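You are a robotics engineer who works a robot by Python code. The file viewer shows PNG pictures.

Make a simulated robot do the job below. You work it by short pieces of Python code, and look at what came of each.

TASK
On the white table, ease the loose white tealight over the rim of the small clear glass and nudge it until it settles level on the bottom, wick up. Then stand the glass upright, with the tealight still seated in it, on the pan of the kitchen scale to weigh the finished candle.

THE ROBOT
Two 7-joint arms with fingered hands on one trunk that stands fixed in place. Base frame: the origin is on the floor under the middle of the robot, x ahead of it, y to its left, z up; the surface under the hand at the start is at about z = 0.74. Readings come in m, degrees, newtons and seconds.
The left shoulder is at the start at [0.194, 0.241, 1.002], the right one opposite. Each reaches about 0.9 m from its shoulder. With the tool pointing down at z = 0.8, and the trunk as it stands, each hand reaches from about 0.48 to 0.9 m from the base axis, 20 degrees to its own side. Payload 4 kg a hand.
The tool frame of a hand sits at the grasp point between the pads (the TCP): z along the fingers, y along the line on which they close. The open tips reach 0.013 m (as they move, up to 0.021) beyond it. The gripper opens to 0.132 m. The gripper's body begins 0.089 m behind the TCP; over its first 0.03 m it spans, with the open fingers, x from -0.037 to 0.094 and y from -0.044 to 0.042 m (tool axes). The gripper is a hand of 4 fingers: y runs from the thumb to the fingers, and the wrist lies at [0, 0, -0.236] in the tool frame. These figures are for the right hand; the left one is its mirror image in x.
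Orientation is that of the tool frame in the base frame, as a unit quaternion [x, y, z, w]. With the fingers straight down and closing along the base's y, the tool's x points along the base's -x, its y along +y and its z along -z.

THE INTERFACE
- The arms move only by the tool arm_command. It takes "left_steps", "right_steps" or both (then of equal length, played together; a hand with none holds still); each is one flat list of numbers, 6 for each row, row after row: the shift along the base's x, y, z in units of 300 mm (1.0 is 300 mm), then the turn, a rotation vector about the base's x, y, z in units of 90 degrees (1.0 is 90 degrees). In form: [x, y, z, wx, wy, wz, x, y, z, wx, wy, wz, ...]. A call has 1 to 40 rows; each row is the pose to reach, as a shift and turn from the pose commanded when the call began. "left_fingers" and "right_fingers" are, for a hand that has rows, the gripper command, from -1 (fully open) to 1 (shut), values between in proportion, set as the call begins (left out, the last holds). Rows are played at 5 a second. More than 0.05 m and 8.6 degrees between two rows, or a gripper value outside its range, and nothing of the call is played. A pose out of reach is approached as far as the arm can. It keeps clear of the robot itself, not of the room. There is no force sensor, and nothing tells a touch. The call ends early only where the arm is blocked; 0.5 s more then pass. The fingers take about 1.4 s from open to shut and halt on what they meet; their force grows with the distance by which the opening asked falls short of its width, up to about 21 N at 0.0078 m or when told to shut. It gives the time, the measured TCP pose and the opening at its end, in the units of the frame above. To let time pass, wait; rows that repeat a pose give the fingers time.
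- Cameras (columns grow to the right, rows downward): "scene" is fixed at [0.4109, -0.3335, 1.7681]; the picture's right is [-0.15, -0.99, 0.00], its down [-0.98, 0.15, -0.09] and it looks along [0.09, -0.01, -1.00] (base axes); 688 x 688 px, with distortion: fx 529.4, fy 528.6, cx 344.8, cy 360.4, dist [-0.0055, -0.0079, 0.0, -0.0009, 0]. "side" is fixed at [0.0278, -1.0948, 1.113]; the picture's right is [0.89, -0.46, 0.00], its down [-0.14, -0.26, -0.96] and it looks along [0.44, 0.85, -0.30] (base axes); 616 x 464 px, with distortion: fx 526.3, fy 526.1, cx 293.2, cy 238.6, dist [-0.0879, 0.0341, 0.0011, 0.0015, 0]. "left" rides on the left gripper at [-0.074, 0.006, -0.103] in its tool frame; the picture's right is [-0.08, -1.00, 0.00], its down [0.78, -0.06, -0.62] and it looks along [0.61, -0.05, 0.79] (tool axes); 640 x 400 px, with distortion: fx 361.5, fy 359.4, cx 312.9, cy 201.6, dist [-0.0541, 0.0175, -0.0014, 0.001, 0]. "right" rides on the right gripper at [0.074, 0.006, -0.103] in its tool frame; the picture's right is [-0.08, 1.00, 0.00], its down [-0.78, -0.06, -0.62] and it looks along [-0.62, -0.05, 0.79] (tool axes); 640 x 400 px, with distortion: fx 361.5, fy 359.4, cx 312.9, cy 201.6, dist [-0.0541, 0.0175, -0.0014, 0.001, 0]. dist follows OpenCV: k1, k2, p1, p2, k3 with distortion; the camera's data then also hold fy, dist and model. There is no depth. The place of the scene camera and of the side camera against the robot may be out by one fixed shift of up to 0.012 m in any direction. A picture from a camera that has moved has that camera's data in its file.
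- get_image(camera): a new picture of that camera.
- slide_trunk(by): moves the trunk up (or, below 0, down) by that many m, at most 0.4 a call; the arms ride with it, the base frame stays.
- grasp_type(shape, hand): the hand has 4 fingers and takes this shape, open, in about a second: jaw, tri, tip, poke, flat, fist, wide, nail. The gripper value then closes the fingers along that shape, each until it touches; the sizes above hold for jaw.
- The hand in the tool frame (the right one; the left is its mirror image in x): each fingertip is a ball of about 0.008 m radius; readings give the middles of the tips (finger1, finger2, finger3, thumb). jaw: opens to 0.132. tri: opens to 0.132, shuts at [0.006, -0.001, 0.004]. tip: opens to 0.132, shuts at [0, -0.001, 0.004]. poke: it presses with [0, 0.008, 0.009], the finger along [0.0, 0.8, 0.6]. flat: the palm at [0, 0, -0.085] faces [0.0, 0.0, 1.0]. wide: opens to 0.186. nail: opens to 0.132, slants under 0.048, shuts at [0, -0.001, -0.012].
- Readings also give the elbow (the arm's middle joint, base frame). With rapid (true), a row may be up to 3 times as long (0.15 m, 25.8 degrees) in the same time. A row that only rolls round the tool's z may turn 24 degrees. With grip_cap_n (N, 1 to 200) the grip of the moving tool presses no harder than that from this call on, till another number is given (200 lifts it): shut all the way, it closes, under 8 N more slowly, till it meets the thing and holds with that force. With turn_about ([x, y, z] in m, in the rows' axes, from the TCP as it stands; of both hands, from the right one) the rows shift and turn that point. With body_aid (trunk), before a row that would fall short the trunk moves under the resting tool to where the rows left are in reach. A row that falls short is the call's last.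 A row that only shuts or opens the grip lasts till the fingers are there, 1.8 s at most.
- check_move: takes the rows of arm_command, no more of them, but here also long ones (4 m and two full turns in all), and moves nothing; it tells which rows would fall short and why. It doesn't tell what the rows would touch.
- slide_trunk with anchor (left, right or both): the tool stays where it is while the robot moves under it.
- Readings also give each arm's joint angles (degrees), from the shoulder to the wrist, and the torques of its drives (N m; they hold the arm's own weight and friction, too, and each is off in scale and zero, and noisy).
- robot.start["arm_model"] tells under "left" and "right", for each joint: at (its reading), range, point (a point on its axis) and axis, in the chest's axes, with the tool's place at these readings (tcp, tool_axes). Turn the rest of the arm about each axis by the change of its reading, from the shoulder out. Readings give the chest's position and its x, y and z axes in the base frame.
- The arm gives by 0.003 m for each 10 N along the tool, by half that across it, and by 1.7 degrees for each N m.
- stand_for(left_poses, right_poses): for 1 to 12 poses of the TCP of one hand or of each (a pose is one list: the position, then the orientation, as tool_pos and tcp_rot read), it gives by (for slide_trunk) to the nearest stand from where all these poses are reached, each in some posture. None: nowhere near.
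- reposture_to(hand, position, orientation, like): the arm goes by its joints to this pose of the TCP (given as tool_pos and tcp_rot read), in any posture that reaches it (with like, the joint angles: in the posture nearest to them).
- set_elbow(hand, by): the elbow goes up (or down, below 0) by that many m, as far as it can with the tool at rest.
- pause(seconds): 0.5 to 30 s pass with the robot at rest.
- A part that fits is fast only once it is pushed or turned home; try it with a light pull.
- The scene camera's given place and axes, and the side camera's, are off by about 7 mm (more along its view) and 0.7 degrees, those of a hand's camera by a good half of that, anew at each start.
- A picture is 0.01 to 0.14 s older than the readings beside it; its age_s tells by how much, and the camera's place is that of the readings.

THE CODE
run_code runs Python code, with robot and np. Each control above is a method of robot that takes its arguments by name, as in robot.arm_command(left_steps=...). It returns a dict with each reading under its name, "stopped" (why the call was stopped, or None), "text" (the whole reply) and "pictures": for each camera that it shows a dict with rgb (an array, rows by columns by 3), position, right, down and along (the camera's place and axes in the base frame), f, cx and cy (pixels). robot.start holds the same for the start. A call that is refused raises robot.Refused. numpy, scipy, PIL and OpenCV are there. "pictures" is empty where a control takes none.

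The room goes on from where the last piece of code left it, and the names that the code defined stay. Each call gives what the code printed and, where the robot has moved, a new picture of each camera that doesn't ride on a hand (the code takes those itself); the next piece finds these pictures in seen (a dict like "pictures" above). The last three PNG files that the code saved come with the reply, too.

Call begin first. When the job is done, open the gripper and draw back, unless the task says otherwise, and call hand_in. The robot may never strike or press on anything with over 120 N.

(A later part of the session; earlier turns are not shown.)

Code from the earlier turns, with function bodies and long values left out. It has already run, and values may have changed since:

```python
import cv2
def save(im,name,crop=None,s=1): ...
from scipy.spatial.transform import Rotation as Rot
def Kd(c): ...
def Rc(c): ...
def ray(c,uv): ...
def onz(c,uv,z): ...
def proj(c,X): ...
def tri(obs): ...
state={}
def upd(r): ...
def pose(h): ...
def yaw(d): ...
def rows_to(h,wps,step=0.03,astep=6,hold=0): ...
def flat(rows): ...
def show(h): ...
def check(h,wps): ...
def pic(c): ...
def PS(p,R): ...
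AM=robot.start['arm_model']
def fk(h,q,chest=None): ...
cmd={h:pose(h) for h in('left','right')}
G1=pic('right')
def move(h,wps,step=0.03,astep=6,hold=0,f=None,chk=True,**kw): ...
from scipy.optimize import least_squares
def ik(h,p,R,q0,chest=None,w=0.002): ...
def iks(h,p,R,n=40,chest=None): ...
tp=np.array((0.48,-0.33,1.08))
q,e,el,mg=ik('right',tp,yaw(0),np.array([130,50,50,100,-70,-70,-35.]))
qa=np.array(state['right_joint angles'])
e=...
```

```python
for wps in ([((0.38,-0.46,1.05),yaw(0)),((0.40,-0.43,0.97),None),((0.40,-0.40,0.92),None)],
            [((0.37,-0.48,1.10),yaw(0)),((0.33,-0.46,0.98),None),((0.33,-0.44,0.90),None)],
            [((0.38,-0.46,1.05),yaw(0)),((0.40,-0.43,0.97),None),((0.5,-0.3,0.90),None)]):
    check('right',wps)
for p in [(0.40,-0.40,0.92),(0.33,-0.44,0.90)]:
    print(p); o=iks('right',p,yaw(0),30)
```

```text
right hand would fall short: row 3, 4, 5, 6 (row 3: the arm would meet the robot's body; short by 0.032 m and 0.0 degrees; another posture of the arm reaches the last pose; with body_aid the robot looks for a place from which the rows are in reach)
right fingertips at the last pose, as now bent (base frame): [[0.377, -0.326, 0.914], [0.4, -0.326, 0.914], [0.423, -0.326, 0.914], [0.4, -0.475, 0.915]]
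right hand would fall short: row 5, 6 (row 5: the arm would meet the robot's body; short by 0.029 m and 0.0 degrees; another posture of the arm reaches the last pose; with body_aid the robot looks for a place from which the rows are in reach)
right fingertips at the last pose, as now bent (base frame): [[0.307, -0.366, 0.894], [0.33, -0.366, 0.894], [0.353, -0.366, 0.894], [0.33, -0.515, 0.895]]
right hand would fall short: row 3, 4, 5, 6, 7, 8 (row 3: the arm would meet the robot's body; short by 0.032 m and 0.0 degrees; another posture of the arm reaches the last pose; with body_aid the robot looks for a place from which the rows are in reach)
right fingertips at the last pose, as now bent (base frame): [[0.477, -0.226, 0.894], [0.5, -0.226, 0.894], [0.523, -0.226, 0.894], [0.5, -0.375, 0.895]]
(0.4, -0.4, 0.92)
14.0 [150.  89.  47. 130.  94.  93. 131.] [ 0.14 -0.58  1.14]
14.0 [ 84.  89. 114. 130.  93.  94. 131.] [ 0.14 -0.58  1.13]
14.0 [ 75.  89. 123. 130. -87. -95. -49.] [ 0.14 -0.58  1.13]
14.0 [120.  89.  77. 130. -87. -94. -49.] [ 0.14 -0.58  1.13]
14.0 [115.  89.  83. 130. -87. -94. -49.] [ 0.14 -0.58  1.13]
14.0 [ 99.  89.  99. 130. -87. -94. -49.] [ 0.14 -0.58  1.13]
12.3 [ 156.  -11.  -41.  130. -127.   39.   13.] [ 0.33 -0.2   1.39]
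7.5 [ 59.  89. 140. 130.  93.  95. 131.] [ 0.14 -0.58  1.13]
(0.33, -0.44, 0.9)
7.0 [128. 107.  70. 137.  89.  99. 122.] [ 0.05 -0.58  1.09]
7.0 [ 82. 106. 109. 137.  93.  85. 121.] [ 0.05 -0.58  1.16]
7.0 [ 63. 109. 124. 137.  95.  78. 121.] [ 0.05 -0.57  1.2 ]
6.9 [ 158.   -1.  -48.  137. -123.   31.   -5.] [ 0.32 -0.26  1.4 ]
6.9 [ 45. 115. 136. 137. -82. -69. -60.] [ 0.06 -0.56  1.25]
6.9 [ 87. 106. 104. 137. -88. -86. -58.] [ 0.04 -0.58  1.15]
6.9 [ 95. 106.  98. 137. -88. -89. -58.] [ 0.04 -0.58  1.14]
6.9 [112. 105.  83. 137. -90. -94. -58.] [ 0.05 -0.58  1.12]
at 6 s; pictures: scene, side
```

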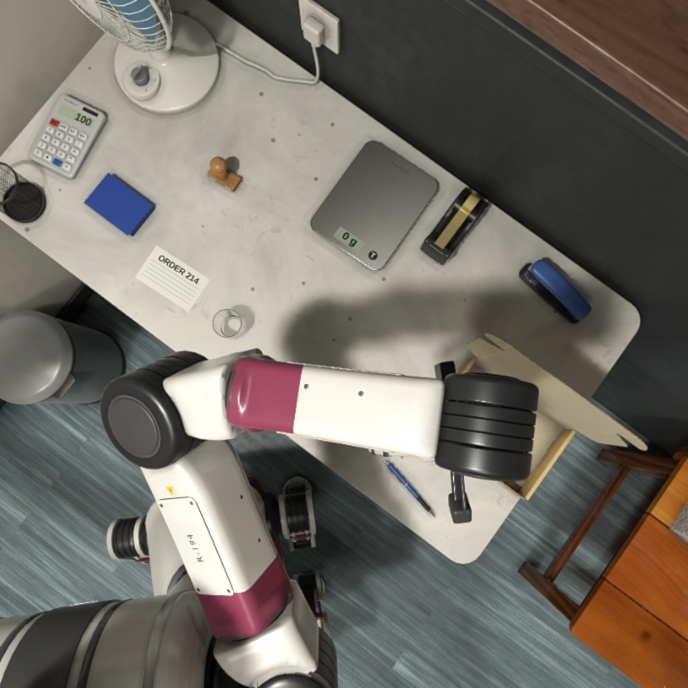

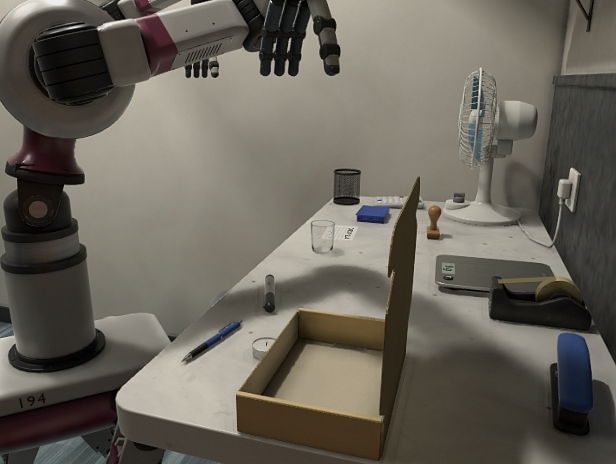

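```python
r=upd(robot.set_elbow(hand='right',by=0.2)); print(r['stopped']); cmd['right']=pose('right'); show('right')
r=upd(robot.slide_trunk(by=0.15,anchor='both')); print(r['stopped']); cmd={h:pose(h) for h in('left','right')}; show('right'); show('left'); print(state['chest position'],state['chest axes'],state['trunk travel left (down, up)'])
```

```text
None
right pos [ 0.377  -0.4457  1.1234] err mm [0. 0. 0.] ang err 0.0 gap 0.1321 q [114.9, -17.0, -120.1, 114.4, -116.7, 114.3, -16.3] elbow [0.4318, -0.1646, 1.2158]
None
right pos [ 0.377  -0.4448  1.1227] err mm [0. 0. 0.] ang err 0.0 gap 0.1321 q [114.9, -17.0, -120.1, 114.4, -116.7, 114.3, -16.3] elbow [0.4318, -0.1646, 1.2158]
left pos [0.467  0.2498 1.1215] err mm [0. 0. 0.] ang err 0.0 gap 0.1318 q [141.5, 53.3, 81.6, 110.5, 120.0, 103.2, -30.9] elbow [0.287, 0.5027, 1.2711]
[0.087, 0.0006, 1.1343] [[0.9759, 0.0, -0.2183], [0.0, 1.0, 0.0], [0.2183, 0.0, 0.9759]] [-0.146, 0.205]
at 7 s; pictures: scene, side
```

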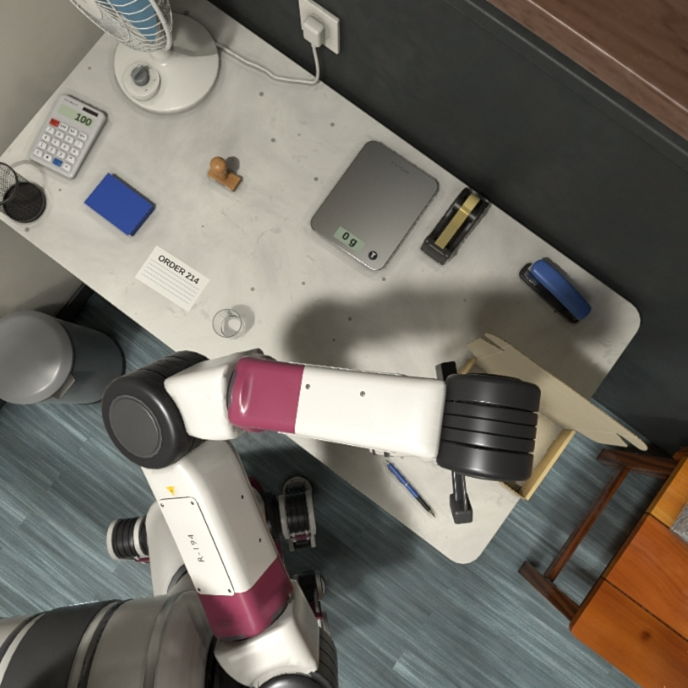

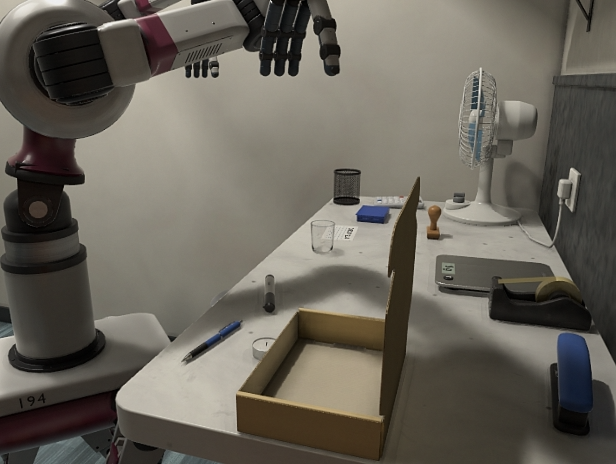

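```python
move('right',[((0.36,-0.53,1.14),yaw(0))])
r=upd(robot.set_elbow(hand='right',by=0.2)); print(r['stopped']); cmd['right']=pose('right'); show('right')
r=upd(robot.slide_trunk(by=0.18,anchor='both')); print(r['stopped']); cmd={h:pose(h) for h in('left','right')}; show('right'); show('left'); print(state['chest position'],state['chest axes'],state['trunk travel left (down, up)'])
```

```text
right pos [ 0.3586 -0.5301  1.1426] err mm [-1.4 -0.1  2.6] ang err 0.2 gap 0.1321 q [129.1, -7.7, -105.9, 103.8, -121.6, 100.7, -12.9] elbow [0.4017, -0.2261, 1.3043]
None
right pos [ 0.3603 -0.5299  1.1424] err mm [0. 0. 0.] ang err 0.0 gap 0.1321 q [169.2, -4.3, -64.9, 103.8, -156.8, 71.6, 19.5] elbow [0.2468, -0.2426, 1.4503]
None
right pos [ 0.3582 -0.5302  1.1407] err mm [0. 0. 0.] ang err 0.0 gap 0.1321 q [144.7, 7.9, -49.3, 110.5, -148.5, 44.4, 20.3] elbow [0.2621, -0.3136, 1.5861]
left pos [0.4664 0.2496 1.1208] err mm [0. 0. 0.] ang err 0.0 gap 0.1318 q [112.5, 52.3, 67.8, 112.2, 101.1, 81.3, -33.5] elbow [0.2696, 0.4935, 1.3988]
[0.0302, -0.0, 1.3202] [[1.0, 0.0, -0.0004], [0.0, 1.0, 0.0001], [0.0004, -0.0001, 1.0]] [-0.332, 0.019]
at 14 s; pictures: scene, side
```

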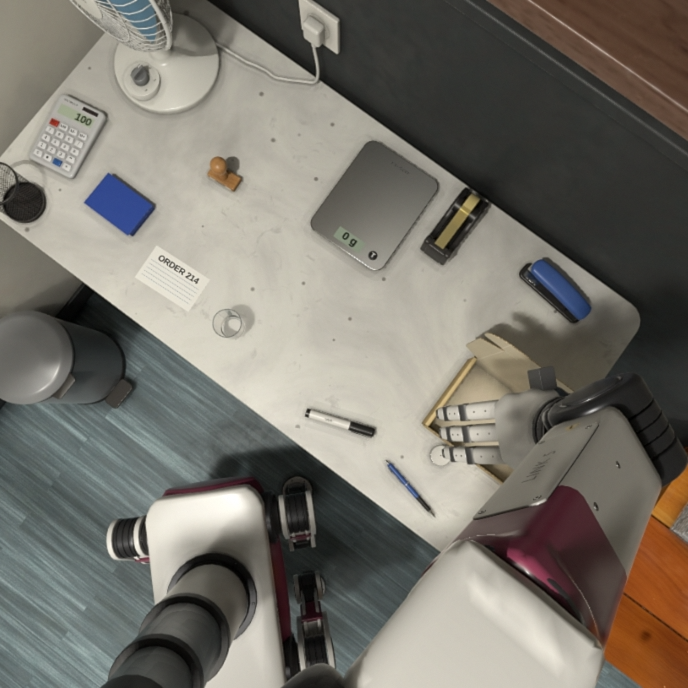

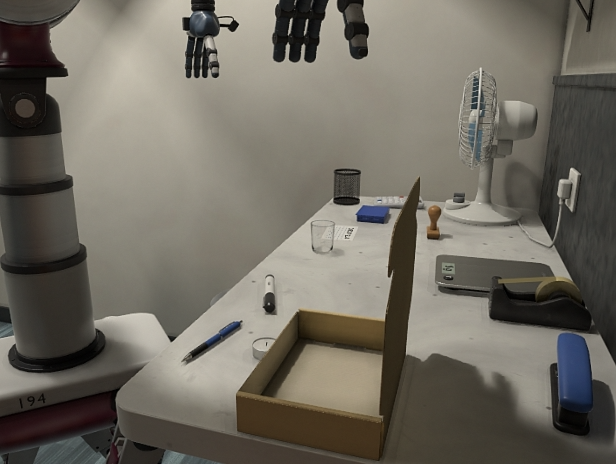

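```python
S1=seen['scene'];D1=seen['side']
tp=np.array((0.42,-0.40,1.16))
q,e,el,mg=ik('right',tp,yaw(0),np.array([125,40,45,105,-70,-60,-35.])); print(q,e,el,mg)
qa=np.array(state['right_joint angles'])
for t in np.linspace(0,1,9):
    T,pts=fk('right',qa+(q-qa)*t); print(round(t,2),T[:3,3],pts[3],T[:3,2])
try:
    r=upd(robot.reposture_to(hand='right',position=list(map(float,tp)),orientation=list(map(float,yaw(0).as_quat())),like=list(map(float,q))))
    print(r['stopped']); cmd['right']=(tp,yaw(0)); show('right')
except robot.Refused as e: print('refused',e)
```

```text
[143.4585  71.3566  40.6605 114.3252 -75.3801 -86.2336 -54.4584] 0.0006885643625686294 [ 0.1453 -0.56    1.4096] 26.54151599721925
0.0 [ 0.3586 -0.5303  1.1384] [ 0.2611 -0.3112  1.5834] [-0.0012  0.0019 -1.    ]
0.12 [ 0.4267 -0.5124  1.0909] [ 0.2584 -0.3529  1.5709] [ 0.2077 -0.0033 -0.9782]
0.25 [ 0.4819 -0.4916  1.066 ] [ 0.2521 -0.3921  1.5551] [ 0.3679 -0.0356 -0.9292]
0.38 [ 0.5184 -0.4734  1.0581] [ 0.2423 -0.4285  1.5364] [ 0.4556 -0.0951 -0.8851]
0.5 [ 0.5338 -0.458   1.0612] [ 0.2291 -0.4618  1.5151] [ 0.4632 -0.1587 -0.872 ]
0.62 [ 0.5288 -0.4429  1.0722] [ 0.2127 -0.492   1.4917] [ 0.3999 -0.1939 -0.8959]
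0.75 [ 0.5061 -0.4265  1.0914] [ 0.1932 -0.5186  1.4662] [ 0.2861 -0.1769 -0.9418]
0.88 [ 0.4689 -0.4104  1.1207] [ 0.1706 -0.5414  1.4388] [ 0.1458 -0.1054 -0.9837]
1.0 [ 0.42 -0.4   1.16] [ 0.1453 -0.56    1.4096] [-0.  0. -1.]
None
right pos [ 0.4196 -0.3995  1.1588] err mm [-0.4  0.5 -1.2] ang err 0.23 gap 0.1322 q [146.7, 70.2, 36.6, 114.4, -74.4, -84.6, -54.9] elbow [0.1416, -0.5611, 1.414]
at 18 s; pictures: scene, side
```

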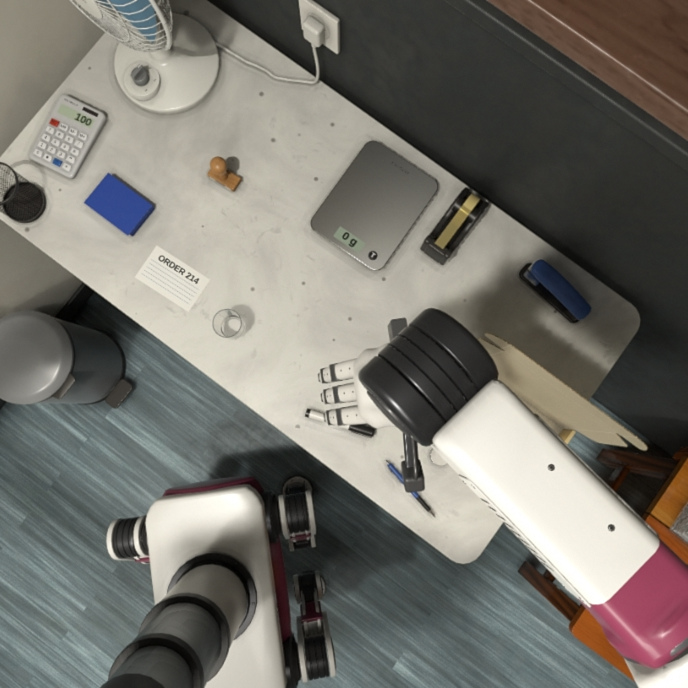

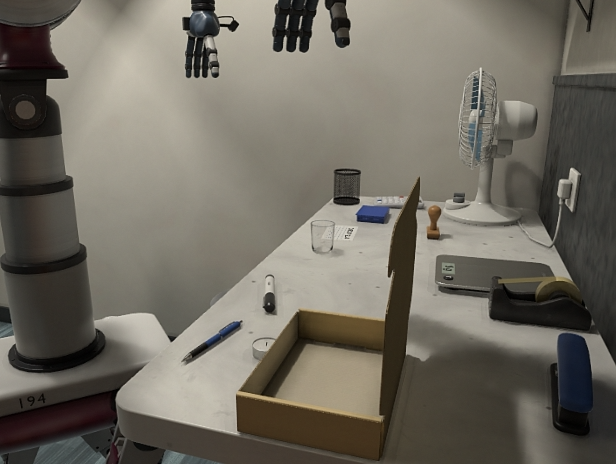

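```python
move('right',[((0.48,-0.22,1.12),yaw(0))],step=0.04)
r=upd(robot.slide_trunk(by=-0.17)); print(r['stopped']); cmd={h:pose(h) for h in('left','right')}; show('right'); show('left'); print(state['chest position'],state['chest axes'],state['trunk travel left (down, up)'])
move('right',[((0.53,-0.14,0.92),yaw(0))],hold=1)
G1=pic('right'); save(G1['rgb'],'a.png',s=1.6)
```

```text
right pos [ 0.4803 -0.2202  1.1202] err mm [ 0.3 -0.2  0.2] ang err 0.26 gap 0.1322 q [127.4, 39.3, 46.6, 109.4, -67.3, -66.1, -35.7] elbow [0.2848, -0.4415, 1.4746]
None
right pos [ 0.4806 -0.2206  0.952 ] err mm [0. 0. 0.] ang err 0.0 gap 0.1322 q [157.1, 23.9, 21.6, 119.4, -47.4, -44.6, -45.5] elbow [0.2956, -0.3714, 1.3978]
left pos [0.4662 0.2509 0.9526] err mm [0. 0. 0.] ang err 0.0 gap 0.1318 q [136.6, 53.5, 53.9, 122.2, 104.9, 74.6, -29.9] elbow [0.2853, 0.5019, 1.2651]
[0.0755, -0.0013, 1.1506] [[0.9841, 0.0, -0.1776], [0.0, 1.0, 0.0001], [0.1776, -0.0001, 0.9841]] [-0.162, 0.189]
right pos [ 0.528  -0.1396  0.9181] err mm [-2.   0.4 -1.9] ang err 0.0 gap 0.1322 q [145.1, 12.2, 28.9, 106.3, -43.1, -44.0, -42.2] elbow [0.3577, -0.2984, 1.3669]
at 23 s; pictures: scene, side, a.png
```

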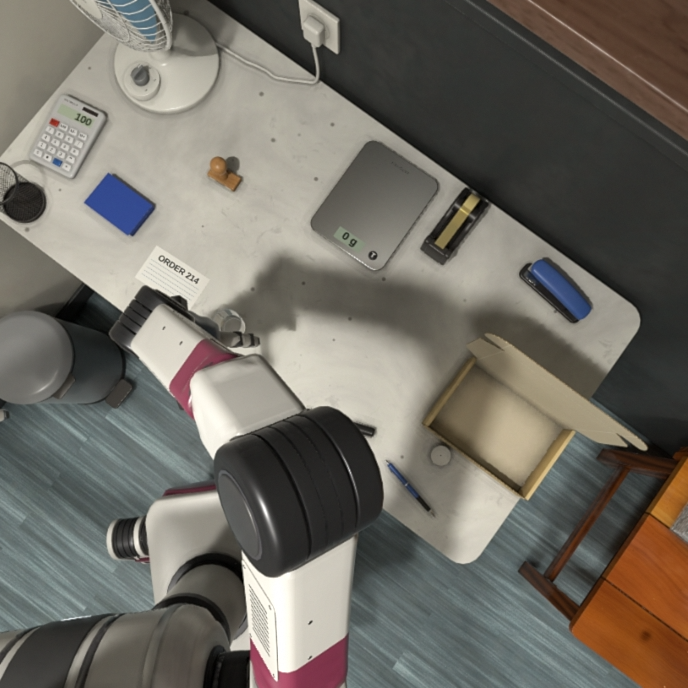

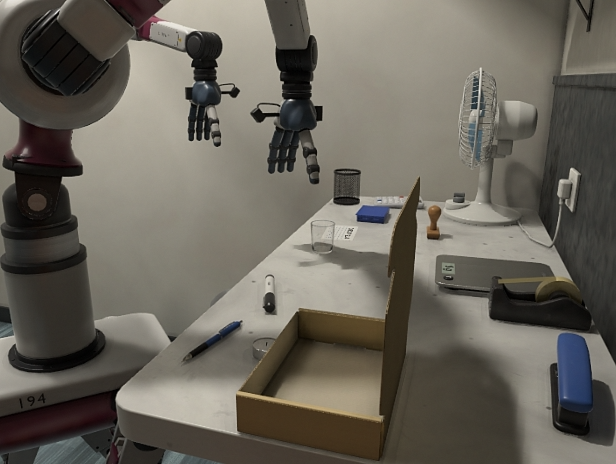

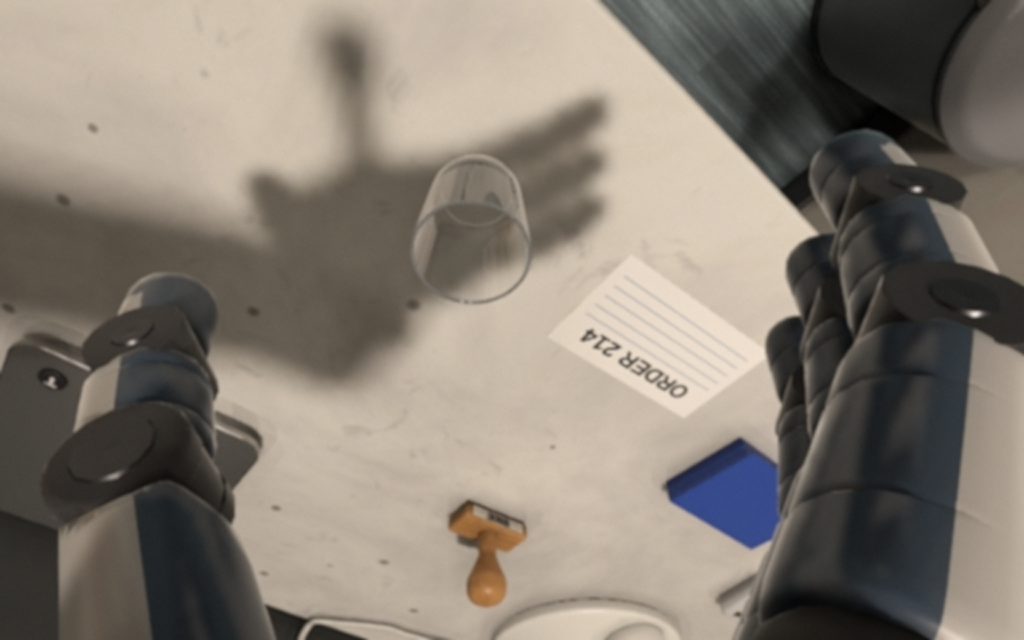

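```python
GV=[G1]
for p,y in [((0.60,-0.14,0.87),0),((0.54,-0.14,0.85),0),((0.56,-0.18,0.86),50),((0.56,-0.10,0.86),-50)]:
    move('right',[(p,yaw(y))],hold=2)
    GV.append(pic('right'))
im=np.vstack([np.hstack([GV[1]['rgb'],GV[2]['rgb']]),np.hstack([GV[3]['rgb'],GV[4]['rgb']])]); save(im,'a.png')
```

```text
right pos [ 0.5982 -0.1391  0.867 ] err mm [-1.8  0.9 -3. ] ang err 0.26 gap 0.1322 q [132.0, 9.8, 29.3, 88.4, -42.4, -47.1, -49.3] elbow [0.4009, -0.2834, 1.3031]
right pos [ 0.54   -0.1398  0.8483] err mm [ 0.   0.2 -1.7] ang err 0.23 gap 0.1322 q [136.5, 8.5, 25.2, 102.7, -45.2, -36.6, -41.7] elbow [0.3891, -0.2789, 1.3272]
right pos [ 0.5601 -0.1788  0.8567] err mm [ 0.1  1.2 -3.3] ang err 0.23 gap 0.1322 q [135.0, 21.2, 32.5, 101.3, -57.4, -47.0, -90.0] elbow [0.3872, -0.3507, 1.3007]
right pos [ 0.5601 -0.0985  0.8577] err mm [ 0.1  1.5 -2.3] ang err 0.26 gap 0.1322 q [141.3, -3.0, 20.9, 97.3, -24.0, -36.6, -4.3] elbow [0.3856, -0.2114, 1.3329]
at 32 s; pictures: scene, side, a.png
```

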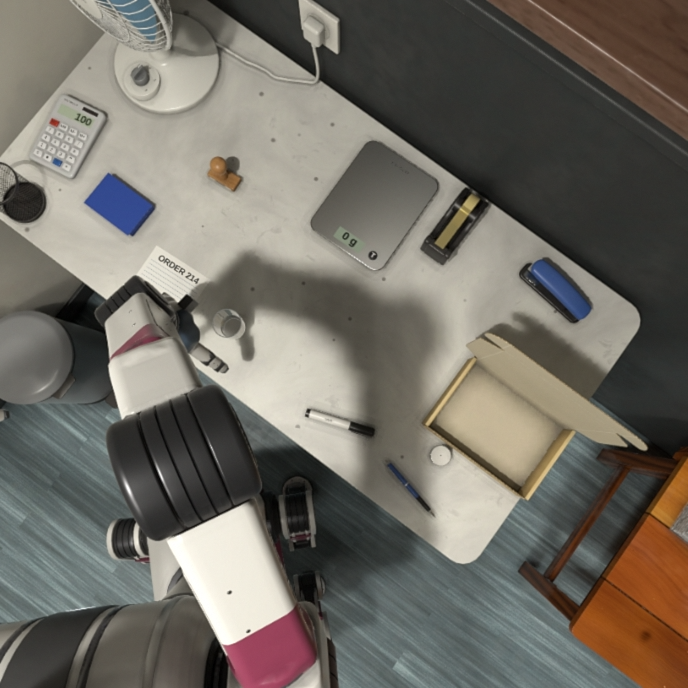

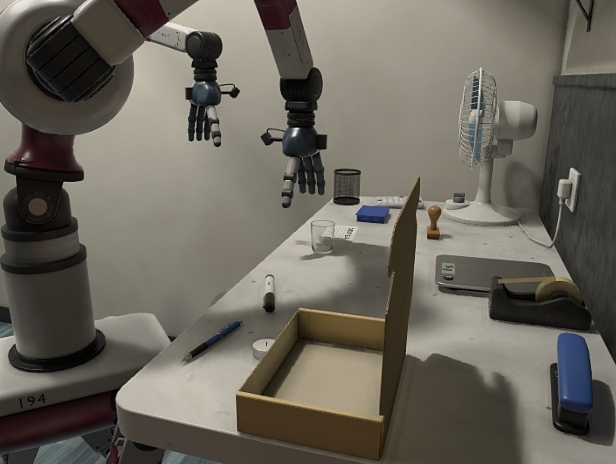

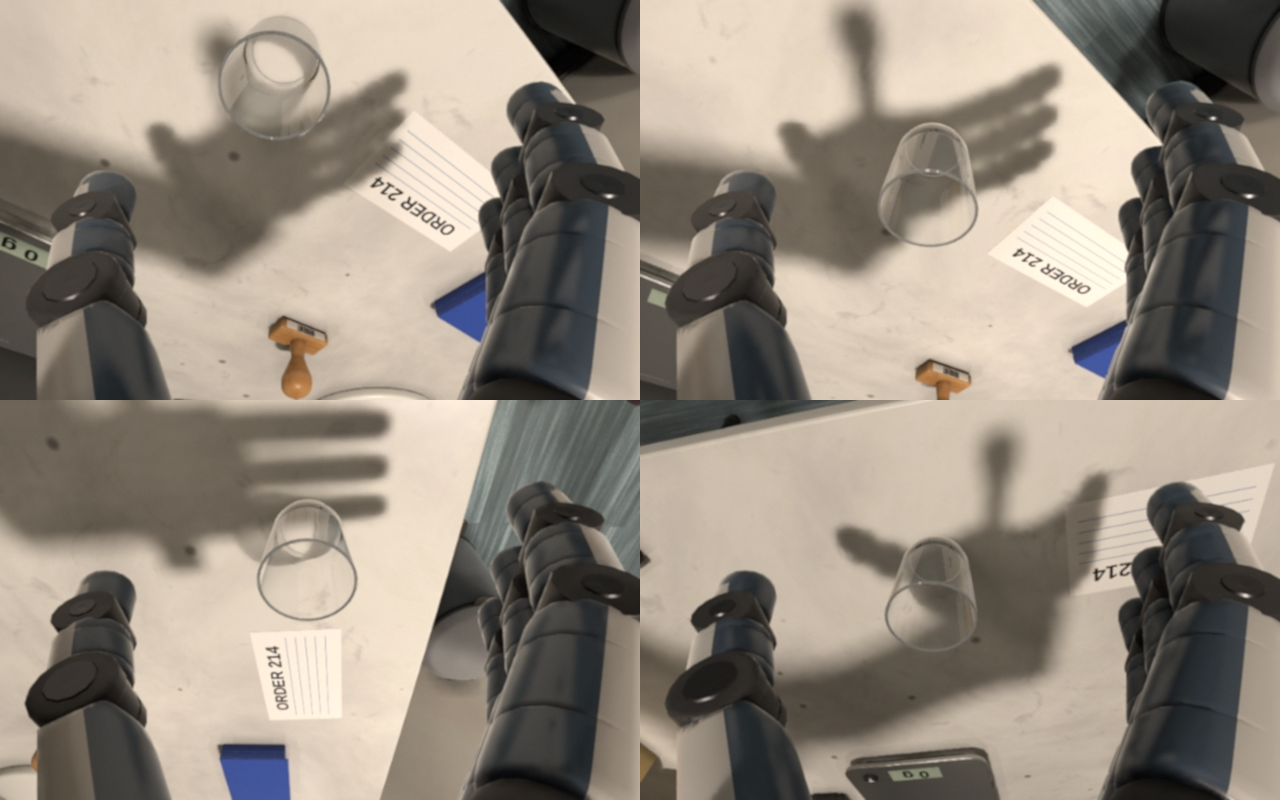

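```python
def crop(c,cx,cy,w,s):
    im=c['rgb']; x0=int(cx-w//2);y0=int(cy-w//2)
    pad=cv2.copyMakeBorder(im,w,w,w,w,cv2.BORDER_CONSTANT)
    return cv2.resize(pad[y0+w:y0+2*w,x0+w:x0+2*w],None,fx=s,fy=s,interpolation=cv2.INTER_CUBIC),(x0,y0)
cs=[(274,80),(288,185),(307,160),(291,195)]
ims=[crop(c,*xy,150,4) for c,xy in zip(GV[1:],cs)]; print([i[1] for i in ims])
save(np.vstack([np.hstack([ims[0][0],ims[1][0]]),np.hstack([ims[2][0],ims[3][0]])]),'a.png')
save(D1['rgb'],'b.png',(295,205,355,265),12)
```

```text
[(199, 5), (213, 110), (232, 85), (216, 120)]
at 32 s; pictures: a.png, b.png
```

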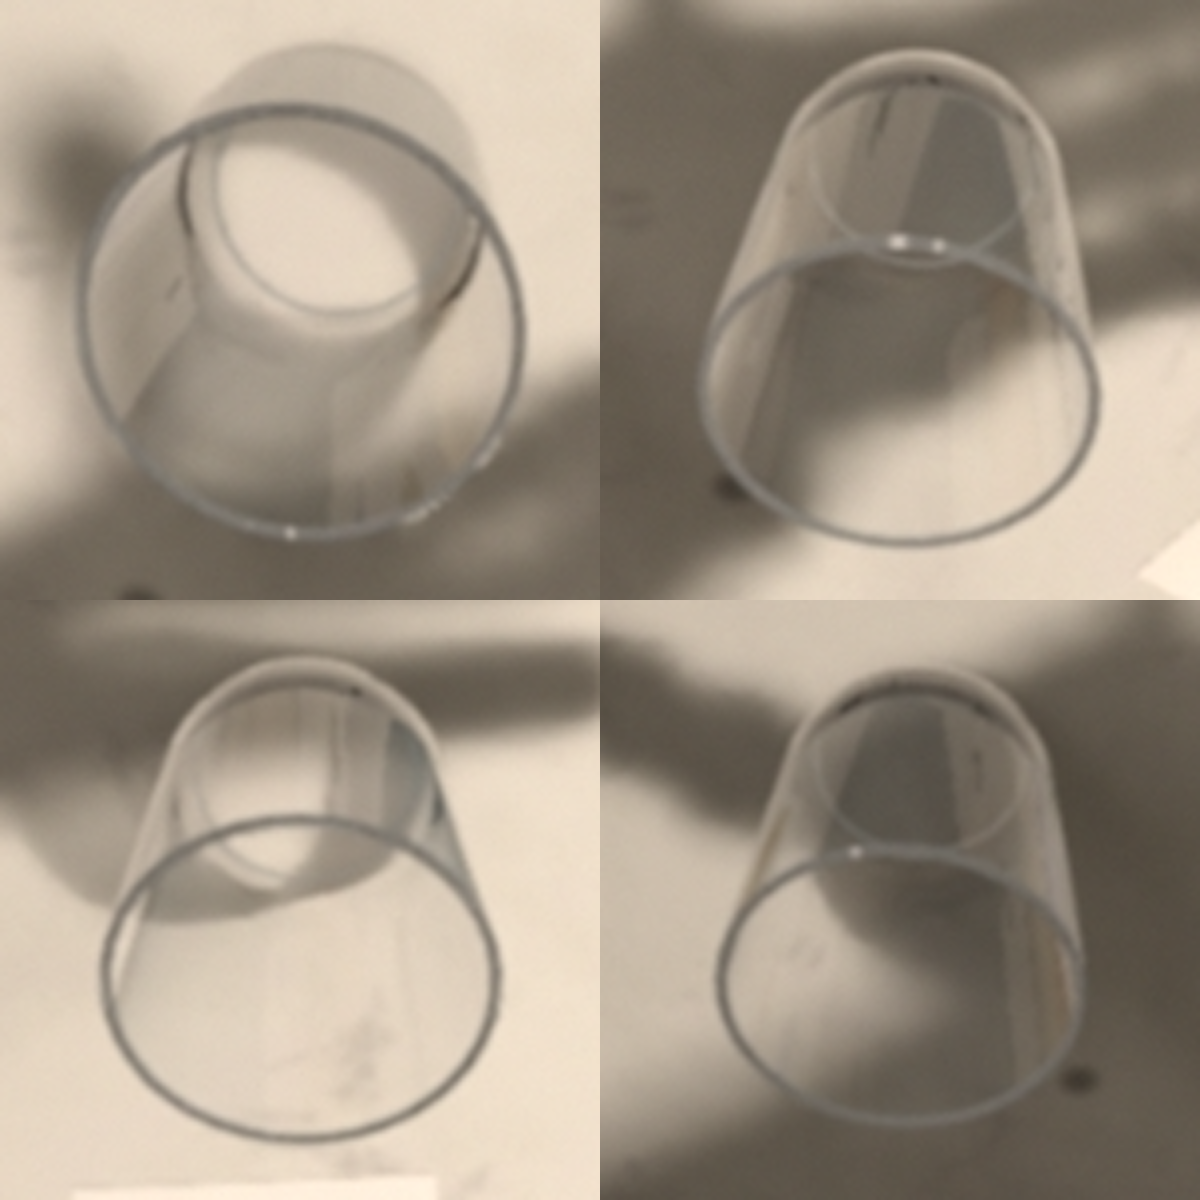

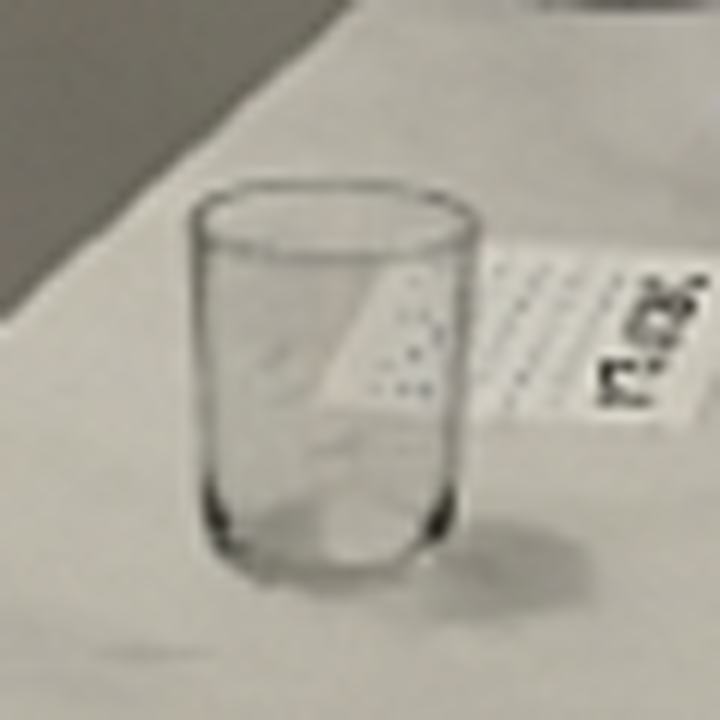

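```python
def cvt(pts,off,org,s): return [((x-off[0]+0.5)/s-0.5+org[0],(y-off[1]+0.5)/s-0.5+org[1]) for x,y in pts]
rim=[None]*5
rim[1]=cvt([(82,305),(285,109),(519,340),(310,535),(190,133),(482,220),(125,437),(480,462),(420,513),(120,190)],(0,0),(199,5),4)
rim[2]=cvt([(704,392),(1094,400),(900,242),(910,542),(800,523),(1030,508),(760,290),(1040,290)],(600,0),(213,110),4)
rim[3]=cvt([(106,975),(496,975),(300,819),(303,1138),(160,865),(440,865),(170,1095),(440,1092)],(0,600),(232,85),4)
rim[4]=cvt([(721,982),(1080,990),(890,850),(905,1122),(780,1080),(770,888),(1030,893)],(600,600),(216,120),4)
rim[0]=cvt([(413,250),(531,252),(471,302),(472,201)],(0,0),(0,0),1.6)
# refine rim points / point features
feat={'dot':{0:(413/1.6,304/1.6),1:(234,156),3:(190,151),4:cvt([(1078,1080)],(600,600),(216,120),4)[0]},
 'c1':{0:(632/1.6,254/1.6),1:(414,110),2:(1055-640,196),3:(341,229)},
 'c2':{0:(548/1.6,337/1.6),2:(988-640,254),3:(250,233),4:(1070-640,196)},
 'c3':{0:(685/1.6,418/1.6),1:(449,251),2:(1087-640,307),3:(269,320)},
 'dot2':{0:(253/1.6,312/1.6),1:(104,163),3:(52,43)},
 'dot3':{0:(552/1.6,447/1.6),1:(347,275),3:(183,290)}}
for k,v in feat.items(): print(k,tri([(GV[i],uv) for i,uv in v.items()]))
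def corr(c,x):
    d=dict(c); R=Rc(c); d['position']=np.array(c['position'])+R@x[:3]; R2=R@Rot.from_rotvec(x[3:6]).as_matrix()
    d['right'],d['down'],d['along']=R2.T; return d
def circ_res(c,pts,cen,r):
    out=[]
    for uv in pts:
        X=onz(c,uv,cen[2]); d=X[:2]-cen[:2]; Y=np.r_[cen[:2]+d/np.linalg.norm(d)*r,cen[2]]
        out.append(np.sign(np.linalg.norm(d)-r)*np.linalg.norm(proj(c,Y)[0]-uv))
    return out
names=list(feat)
def res(x,prior=1):
    cs=[corr(c,x[:6]) for c in GV]; out=[]
    for i in range(5): out+=circ_res(cs[i],rim[i],x[6:9],x[9])
    for j,k in enumerate(names):
        X=np.r_[x[11+2*j:13+2*j],x[10]]
        for i,uv in feat[k].items(): out+=list((proj(cs[i],X)[0]-uv)*0.6)
    return np.r_[out,x[:3]/0.003*0.5*prior,x[3:6]/0.005*0.5*prior]
x0=np.r_[np.zeros(6),0.6,-0.137,0.805,0.026,0.74,np.concatenate([tri([(GV[i],uv) for i,uv in feat[k].items()])[0][:2] for k in names])]
for pr in(100,1):
    s=least_squares(res,x0,args=(pr,),x_scale=0.001,loss='soft_l1'); print(s.x[:11],np.sqrt(np.mean(s.fun**2)))
XC=s.x[:6]; print(np.round(s.fun,1))
```

```text
dot (array([ 0.6553, -0.2022,  0.7435]), [array([-0.6,  0.6]), array([ 0. , -0.2]), array([ 2. , -1.6]), array([1.3, 1. ])])
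c1 (array([ 0.6308, -0.0733,  0.7424]), [array([-0.9,  0.4]), array([1. , 0.8]), array([ 0.4, -0. ]), array([ 0.6, -0.9])])
c2 (array([ 0.6861, -0.1231,  0.7439]), [array([-1.5, -0.3]), array([ 0.9, -0.3]), array([ 1.3, -0.9]), array([1.8, 1.4])])
c3 (array([ 0.773 , -0.0274,  0.7408]), [array([-1.7,  0.1]), array([1.3, 1. ]), array([ 1. , -0.2]), array([ 0.3, -0.7])])
dot2 (array([ 0.6535, -0.3014,  0.7435]), [array([-0.6,  0.5]), array([0.6, 0.2]), array([ 1.1, -0.5])])
dot3 (array([ 0.788 , -0.1223,  0.7481]), [array([-0.5, -0.1]), array([ 0.7, -0.3]), array([-0.3,  0.4])])
[ 0.0001 -0.     -0.     -0.      0.     -0.      0.5858 -0.1572  0.8063
  0.0257  0.7437] 0.9296327047445412
[ 0.0023 -0.0012 -0.001  -0.0034 -0.0031 -0.0063  0.5853 -0.1559  0.8057
  0.0258  0.7432] 0.5778879606432941
[-1.9  1.9 -0.5  0.8 -0.4  0.3 -0.  -0.2 -0.1 -0.6 -0.6  1.1  1.1  0.1
  0.9 -1.3 -0.1 -0.2  1.6 -0.8 -1.1 -0.1 -0.1 -0.1  0.  -0.1  0.3  0.6
 -0.1 -0.1  0.3 -0.4 -0.3  0.3 -0.  -0.1  0.3 -0.4  0.3 -0.   0.2  0.8
 -0.4  0.3  0.4 -0.6  0.1  0.5  0.3 -0.2  0.   0.5 -0.2 -0.8 -0.2  0.3
 -0.2  0.5 -0.3  0.7  0.6 -1.3 -0.   0.5  0.6  0.1  0.2  0.5 -0.5 -0.6
 -0.1  0.2  0.1  0.1  0.1  0.1 -0.2  0.8 -0.1 -0.8 -0.5  0.4 -0.2 -0.2
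 -0.3 -0.3 -0.6]
at 32 s; pictures: none, as the robot has not moved
```

```python
GL=np.array([0.5855,-0.1562]); RIMZ=0.806; TZ=0.743
move('right',[((0.50,-0.22,0.92),yaw(-45))],hold=1)
def grip(h,f,hold=2,**kw):
    a={h+'_steps':[0.]*6*hold,h+'_fingers':float(f)}; a.update(kw)
    r=upd(robot.arm_command(**a)); print('f',round(f,3),'gap',state[h+'_finger_gap'],np.array(state[h+'_fingertips']).tolist(),r['stopped']); return r
ims=[];ims2=[]
for sh in('tri','tip','nail'):
    upd(robot.grasp_type(shape=sh,hand='right')); print(sh,state['right_fingertips'])
    grip('right',0.1); grip('right',0.42)
    ims.append(pic('right')['rgb']); d=pic('side'); c=proj(d,pose('right')[0])[0]; ims2.append(crop(d,c[0],c[1]-15,100,4)[0])
save(np.vstack(ims),'a.png'); save(np.hstack(ims2),'b.png')
```

```text
right pos [ 0.5002 -0.2191  0.9166] err mm [ 0.2  0.9 -3.4] ang err 0.27 gap 0.1322 q [157.4, 12.2, 12.6, 116.7, -30.5, -35.0, -15.2] elbow [0.316, -0.3041, 1.3964]
tri [[0.0226, 0.074, 0.0052], [-0.0002, 0.0745, 0.005], [-0.0229, 0.1005, -0.01], [0.0004, -0.076, 0.0046]]
f 0.1 gap 0.0583 [[0.0233, 0.0372, 0.0058], [0.0, 0.0374, 0.0046], [-0.0235, 0.0982, -0.0085], [-0.0004, -0.0392, 0.0046]] None
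f 0.42 gap 0.0366 [[0.0236, 0.0263, 0.005], [-0.0005, 0.0268, 0.0049], [-0.023, 0.1001, -0.0096], [0.0003, -0.0273, 0.0037]] None
tip [[0.0225, 0.1015, -0.0101], [-0.0001, 0.0734, 0.0052], [-0.0233, 0.1011, -0.0093], [0.0002, -0.0714, 0.0047]]
f 0.1 gap 0.0593 [[0.0232, 0.0991, -0.0088], [-0.0003, 0.0364, 0.0054], [-0.0229, 0.1019, -0.0123], [0.0008, -0.0394, 0.0026]] None
f 0.42 gap 0.0382 [[0.0225, 0.1017, -0.0121], [0.0002, 0.0271, 0.0047], [-0.0231, 0.0986, -0.009], [-0.0004, -0.029, 0.0032]] None
nail [[0.0225, 0.1017, -0.0121], [-0.0002, 0.0719, 0.0061], [-0.0227, 0.0973, -0.0081], [0.0001, -0.0731, 0.0052]]
f 0.1 gap 0.0593 [[0.0231, 0.0986, -0.0087], [-0.0003, 0.0371, -0.0031], [-0.0229, 0.1004, -0.0104], [-0.0004, -0.0388, -0.0047]] None
f 0.42 gap 0.0371 [[0.0234, 0.0976, -0.0072], [0.0002, 0.0256, -0.0115], [-0.0225, 0.1004, -0.0094], [0.0005, -0.0295, -0.0121]] None
at 48 s; pictures: scene, side, a.png, b.png
```

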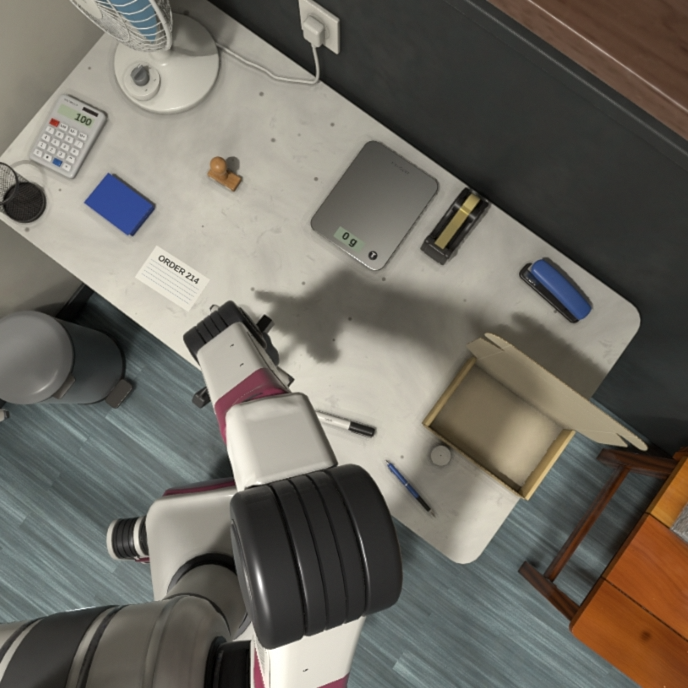

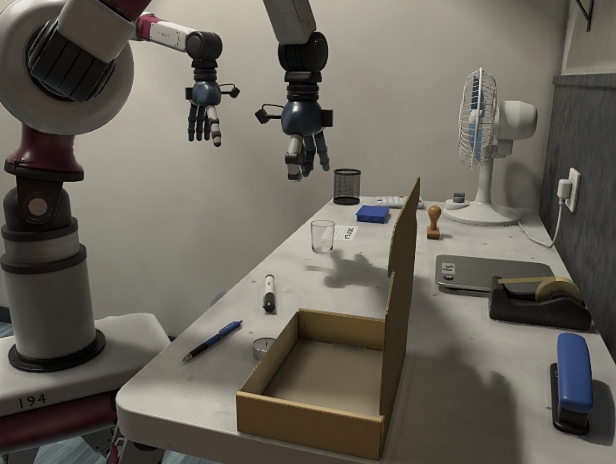

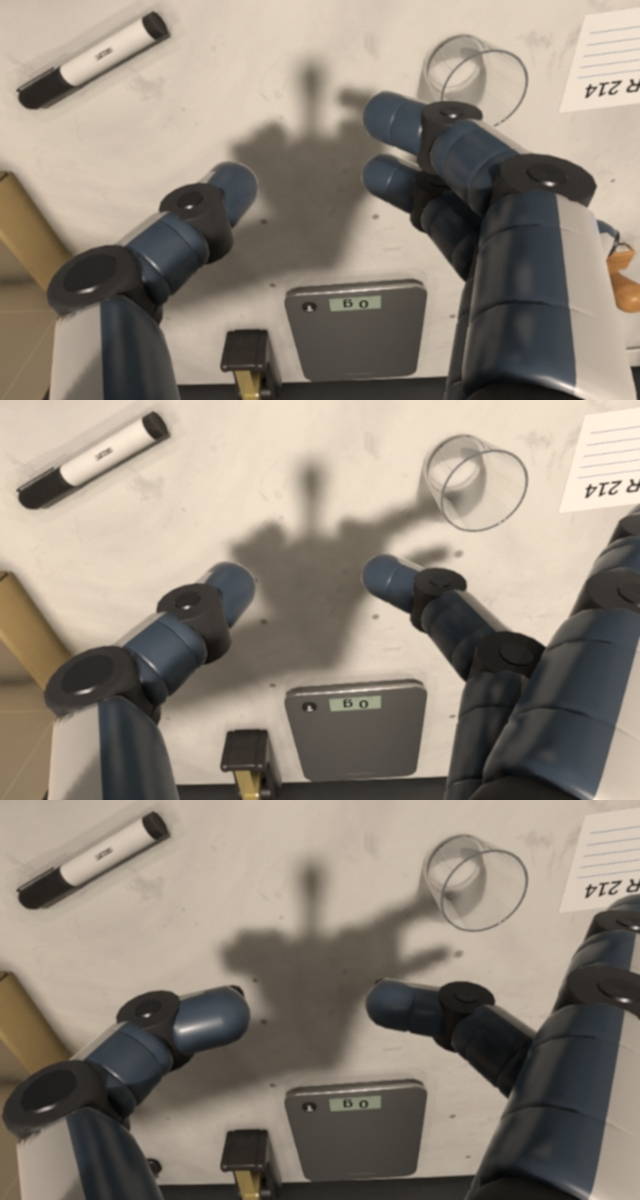

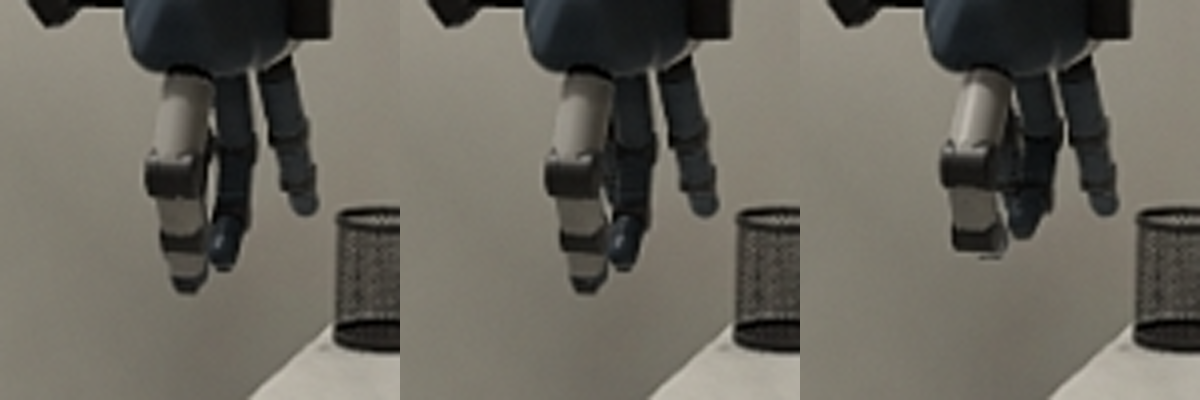

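```python
upd(robot.grasp_type(shape='tip',hand='right'))
move('right',[((0.36,-0.40,0.92),yaw(-45)),((0.26,-0.48,0.86),None)],hold=2,f=0.0)
TV=[pic('right')]
move('right',[((0.282,-0.505,0.83),None)],hold=2)
TV.append(pic('right'))
save(np.vstack([TV[0]['rgb'],TV[1]['rgb']]),'a.png',s=1.5)
```

```text
right pos [ 0.2586 -0.4797  0.8581] err mm [-1.4  0.3 -1.9] ang err 0.5 gap 0.065 q [170.2, 28.0, -51.2, 138.7, 2.2, -7.1, -103.8] elbow [0.2227, -0.4243, 1.4066]
right pos [ 0.2819 -0.5046  0.8284] err mm [-0.1  0.4 -1.6] ang err 0.34 gap 0.065 q [164.1, 33.0, -47.2, 131.1, 2.2, -7.5, -102.7] elbow [0.2461, -0.4475, 1.3756]
at 53 s; pictures: scene, side, a.png
```

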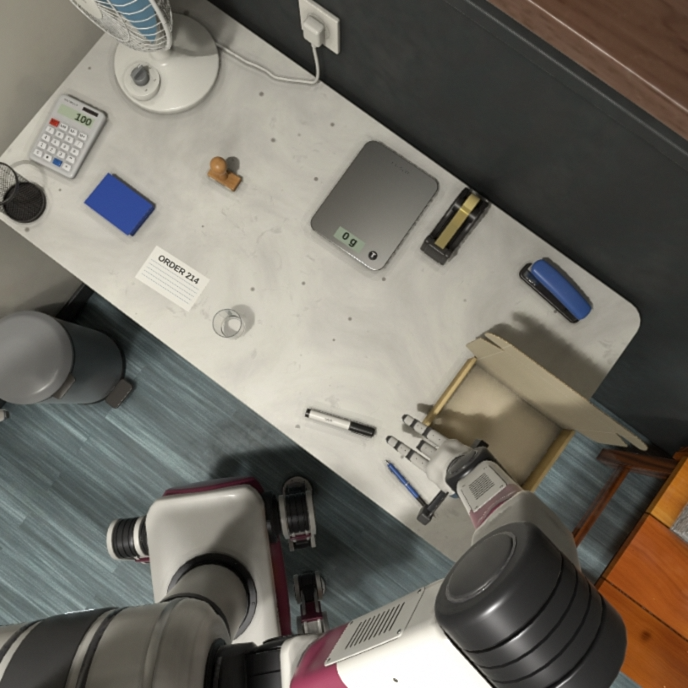

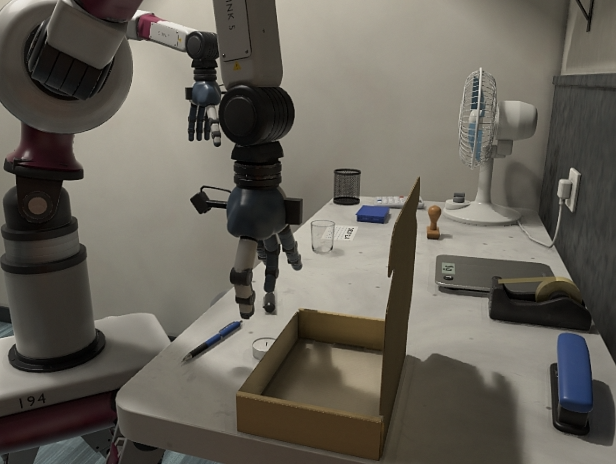

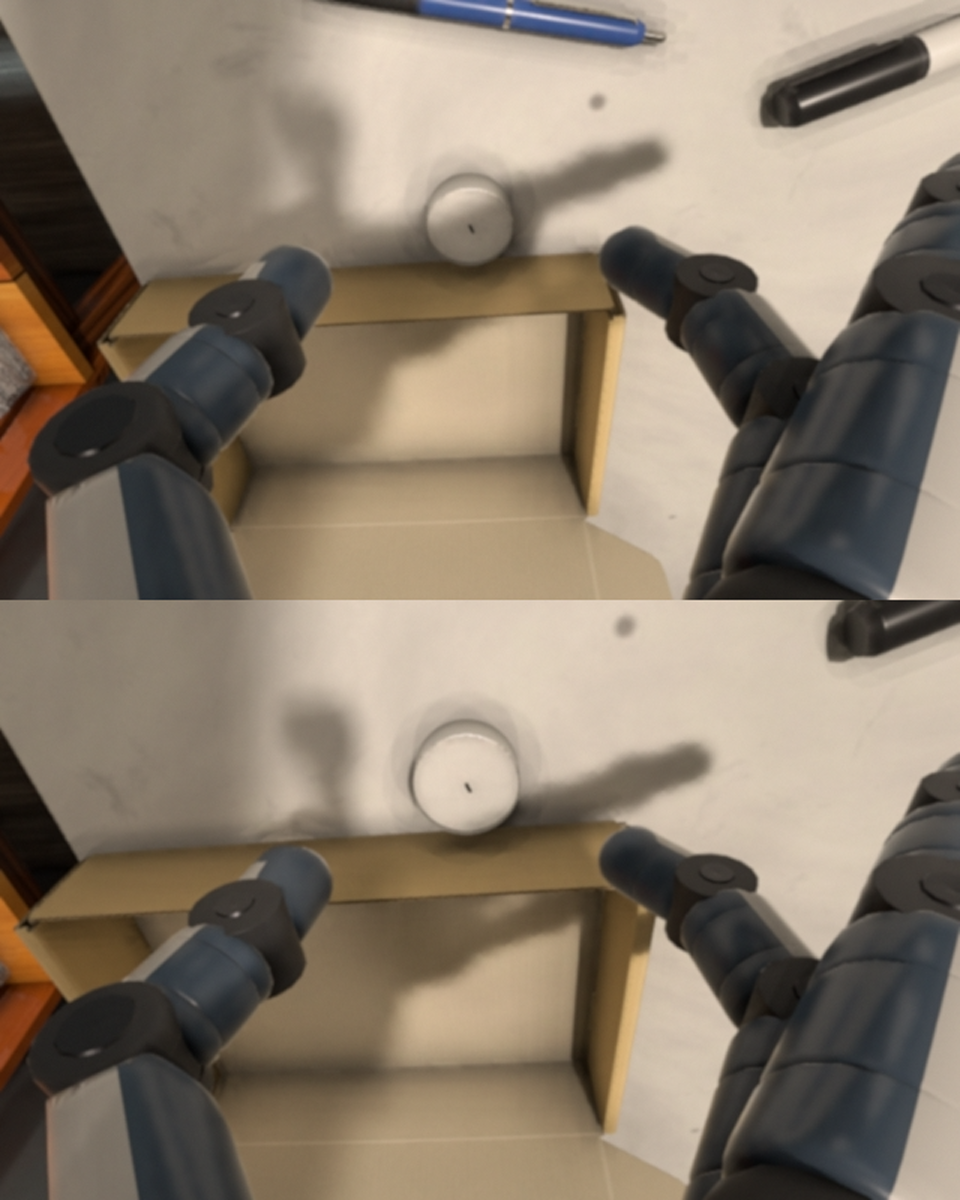

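```python
move('right',[((0.282,-0.505,0.80),None)],hold=2)
TV.append(pic('right'))
ims=[crop(TV[0],313,147,100,5),crop(TV[1],311,120,100,5),crop(TV[2],311,145,100,5)];print([i[1] for i in ims])
save(np.hstack([i[0] for i in ims]),'a.png'); save(TV[2]['rgb'],'b.png',s=1.6)
```

```text
right pos [ 0.282  -0.5034  0.7982] err mm [ 0.   1.6 -1.8] ang err 0.41 gap 0.065 q [159.3, 37.1, -44.4, 129.6, 1.7, -3.4, -102.2] elbow [0.256, -0.466, 1.3501]
[(263, 97), (261, 70), (261, 95)]
at 54 s; pictures: scene, side, a.png, b.png
```

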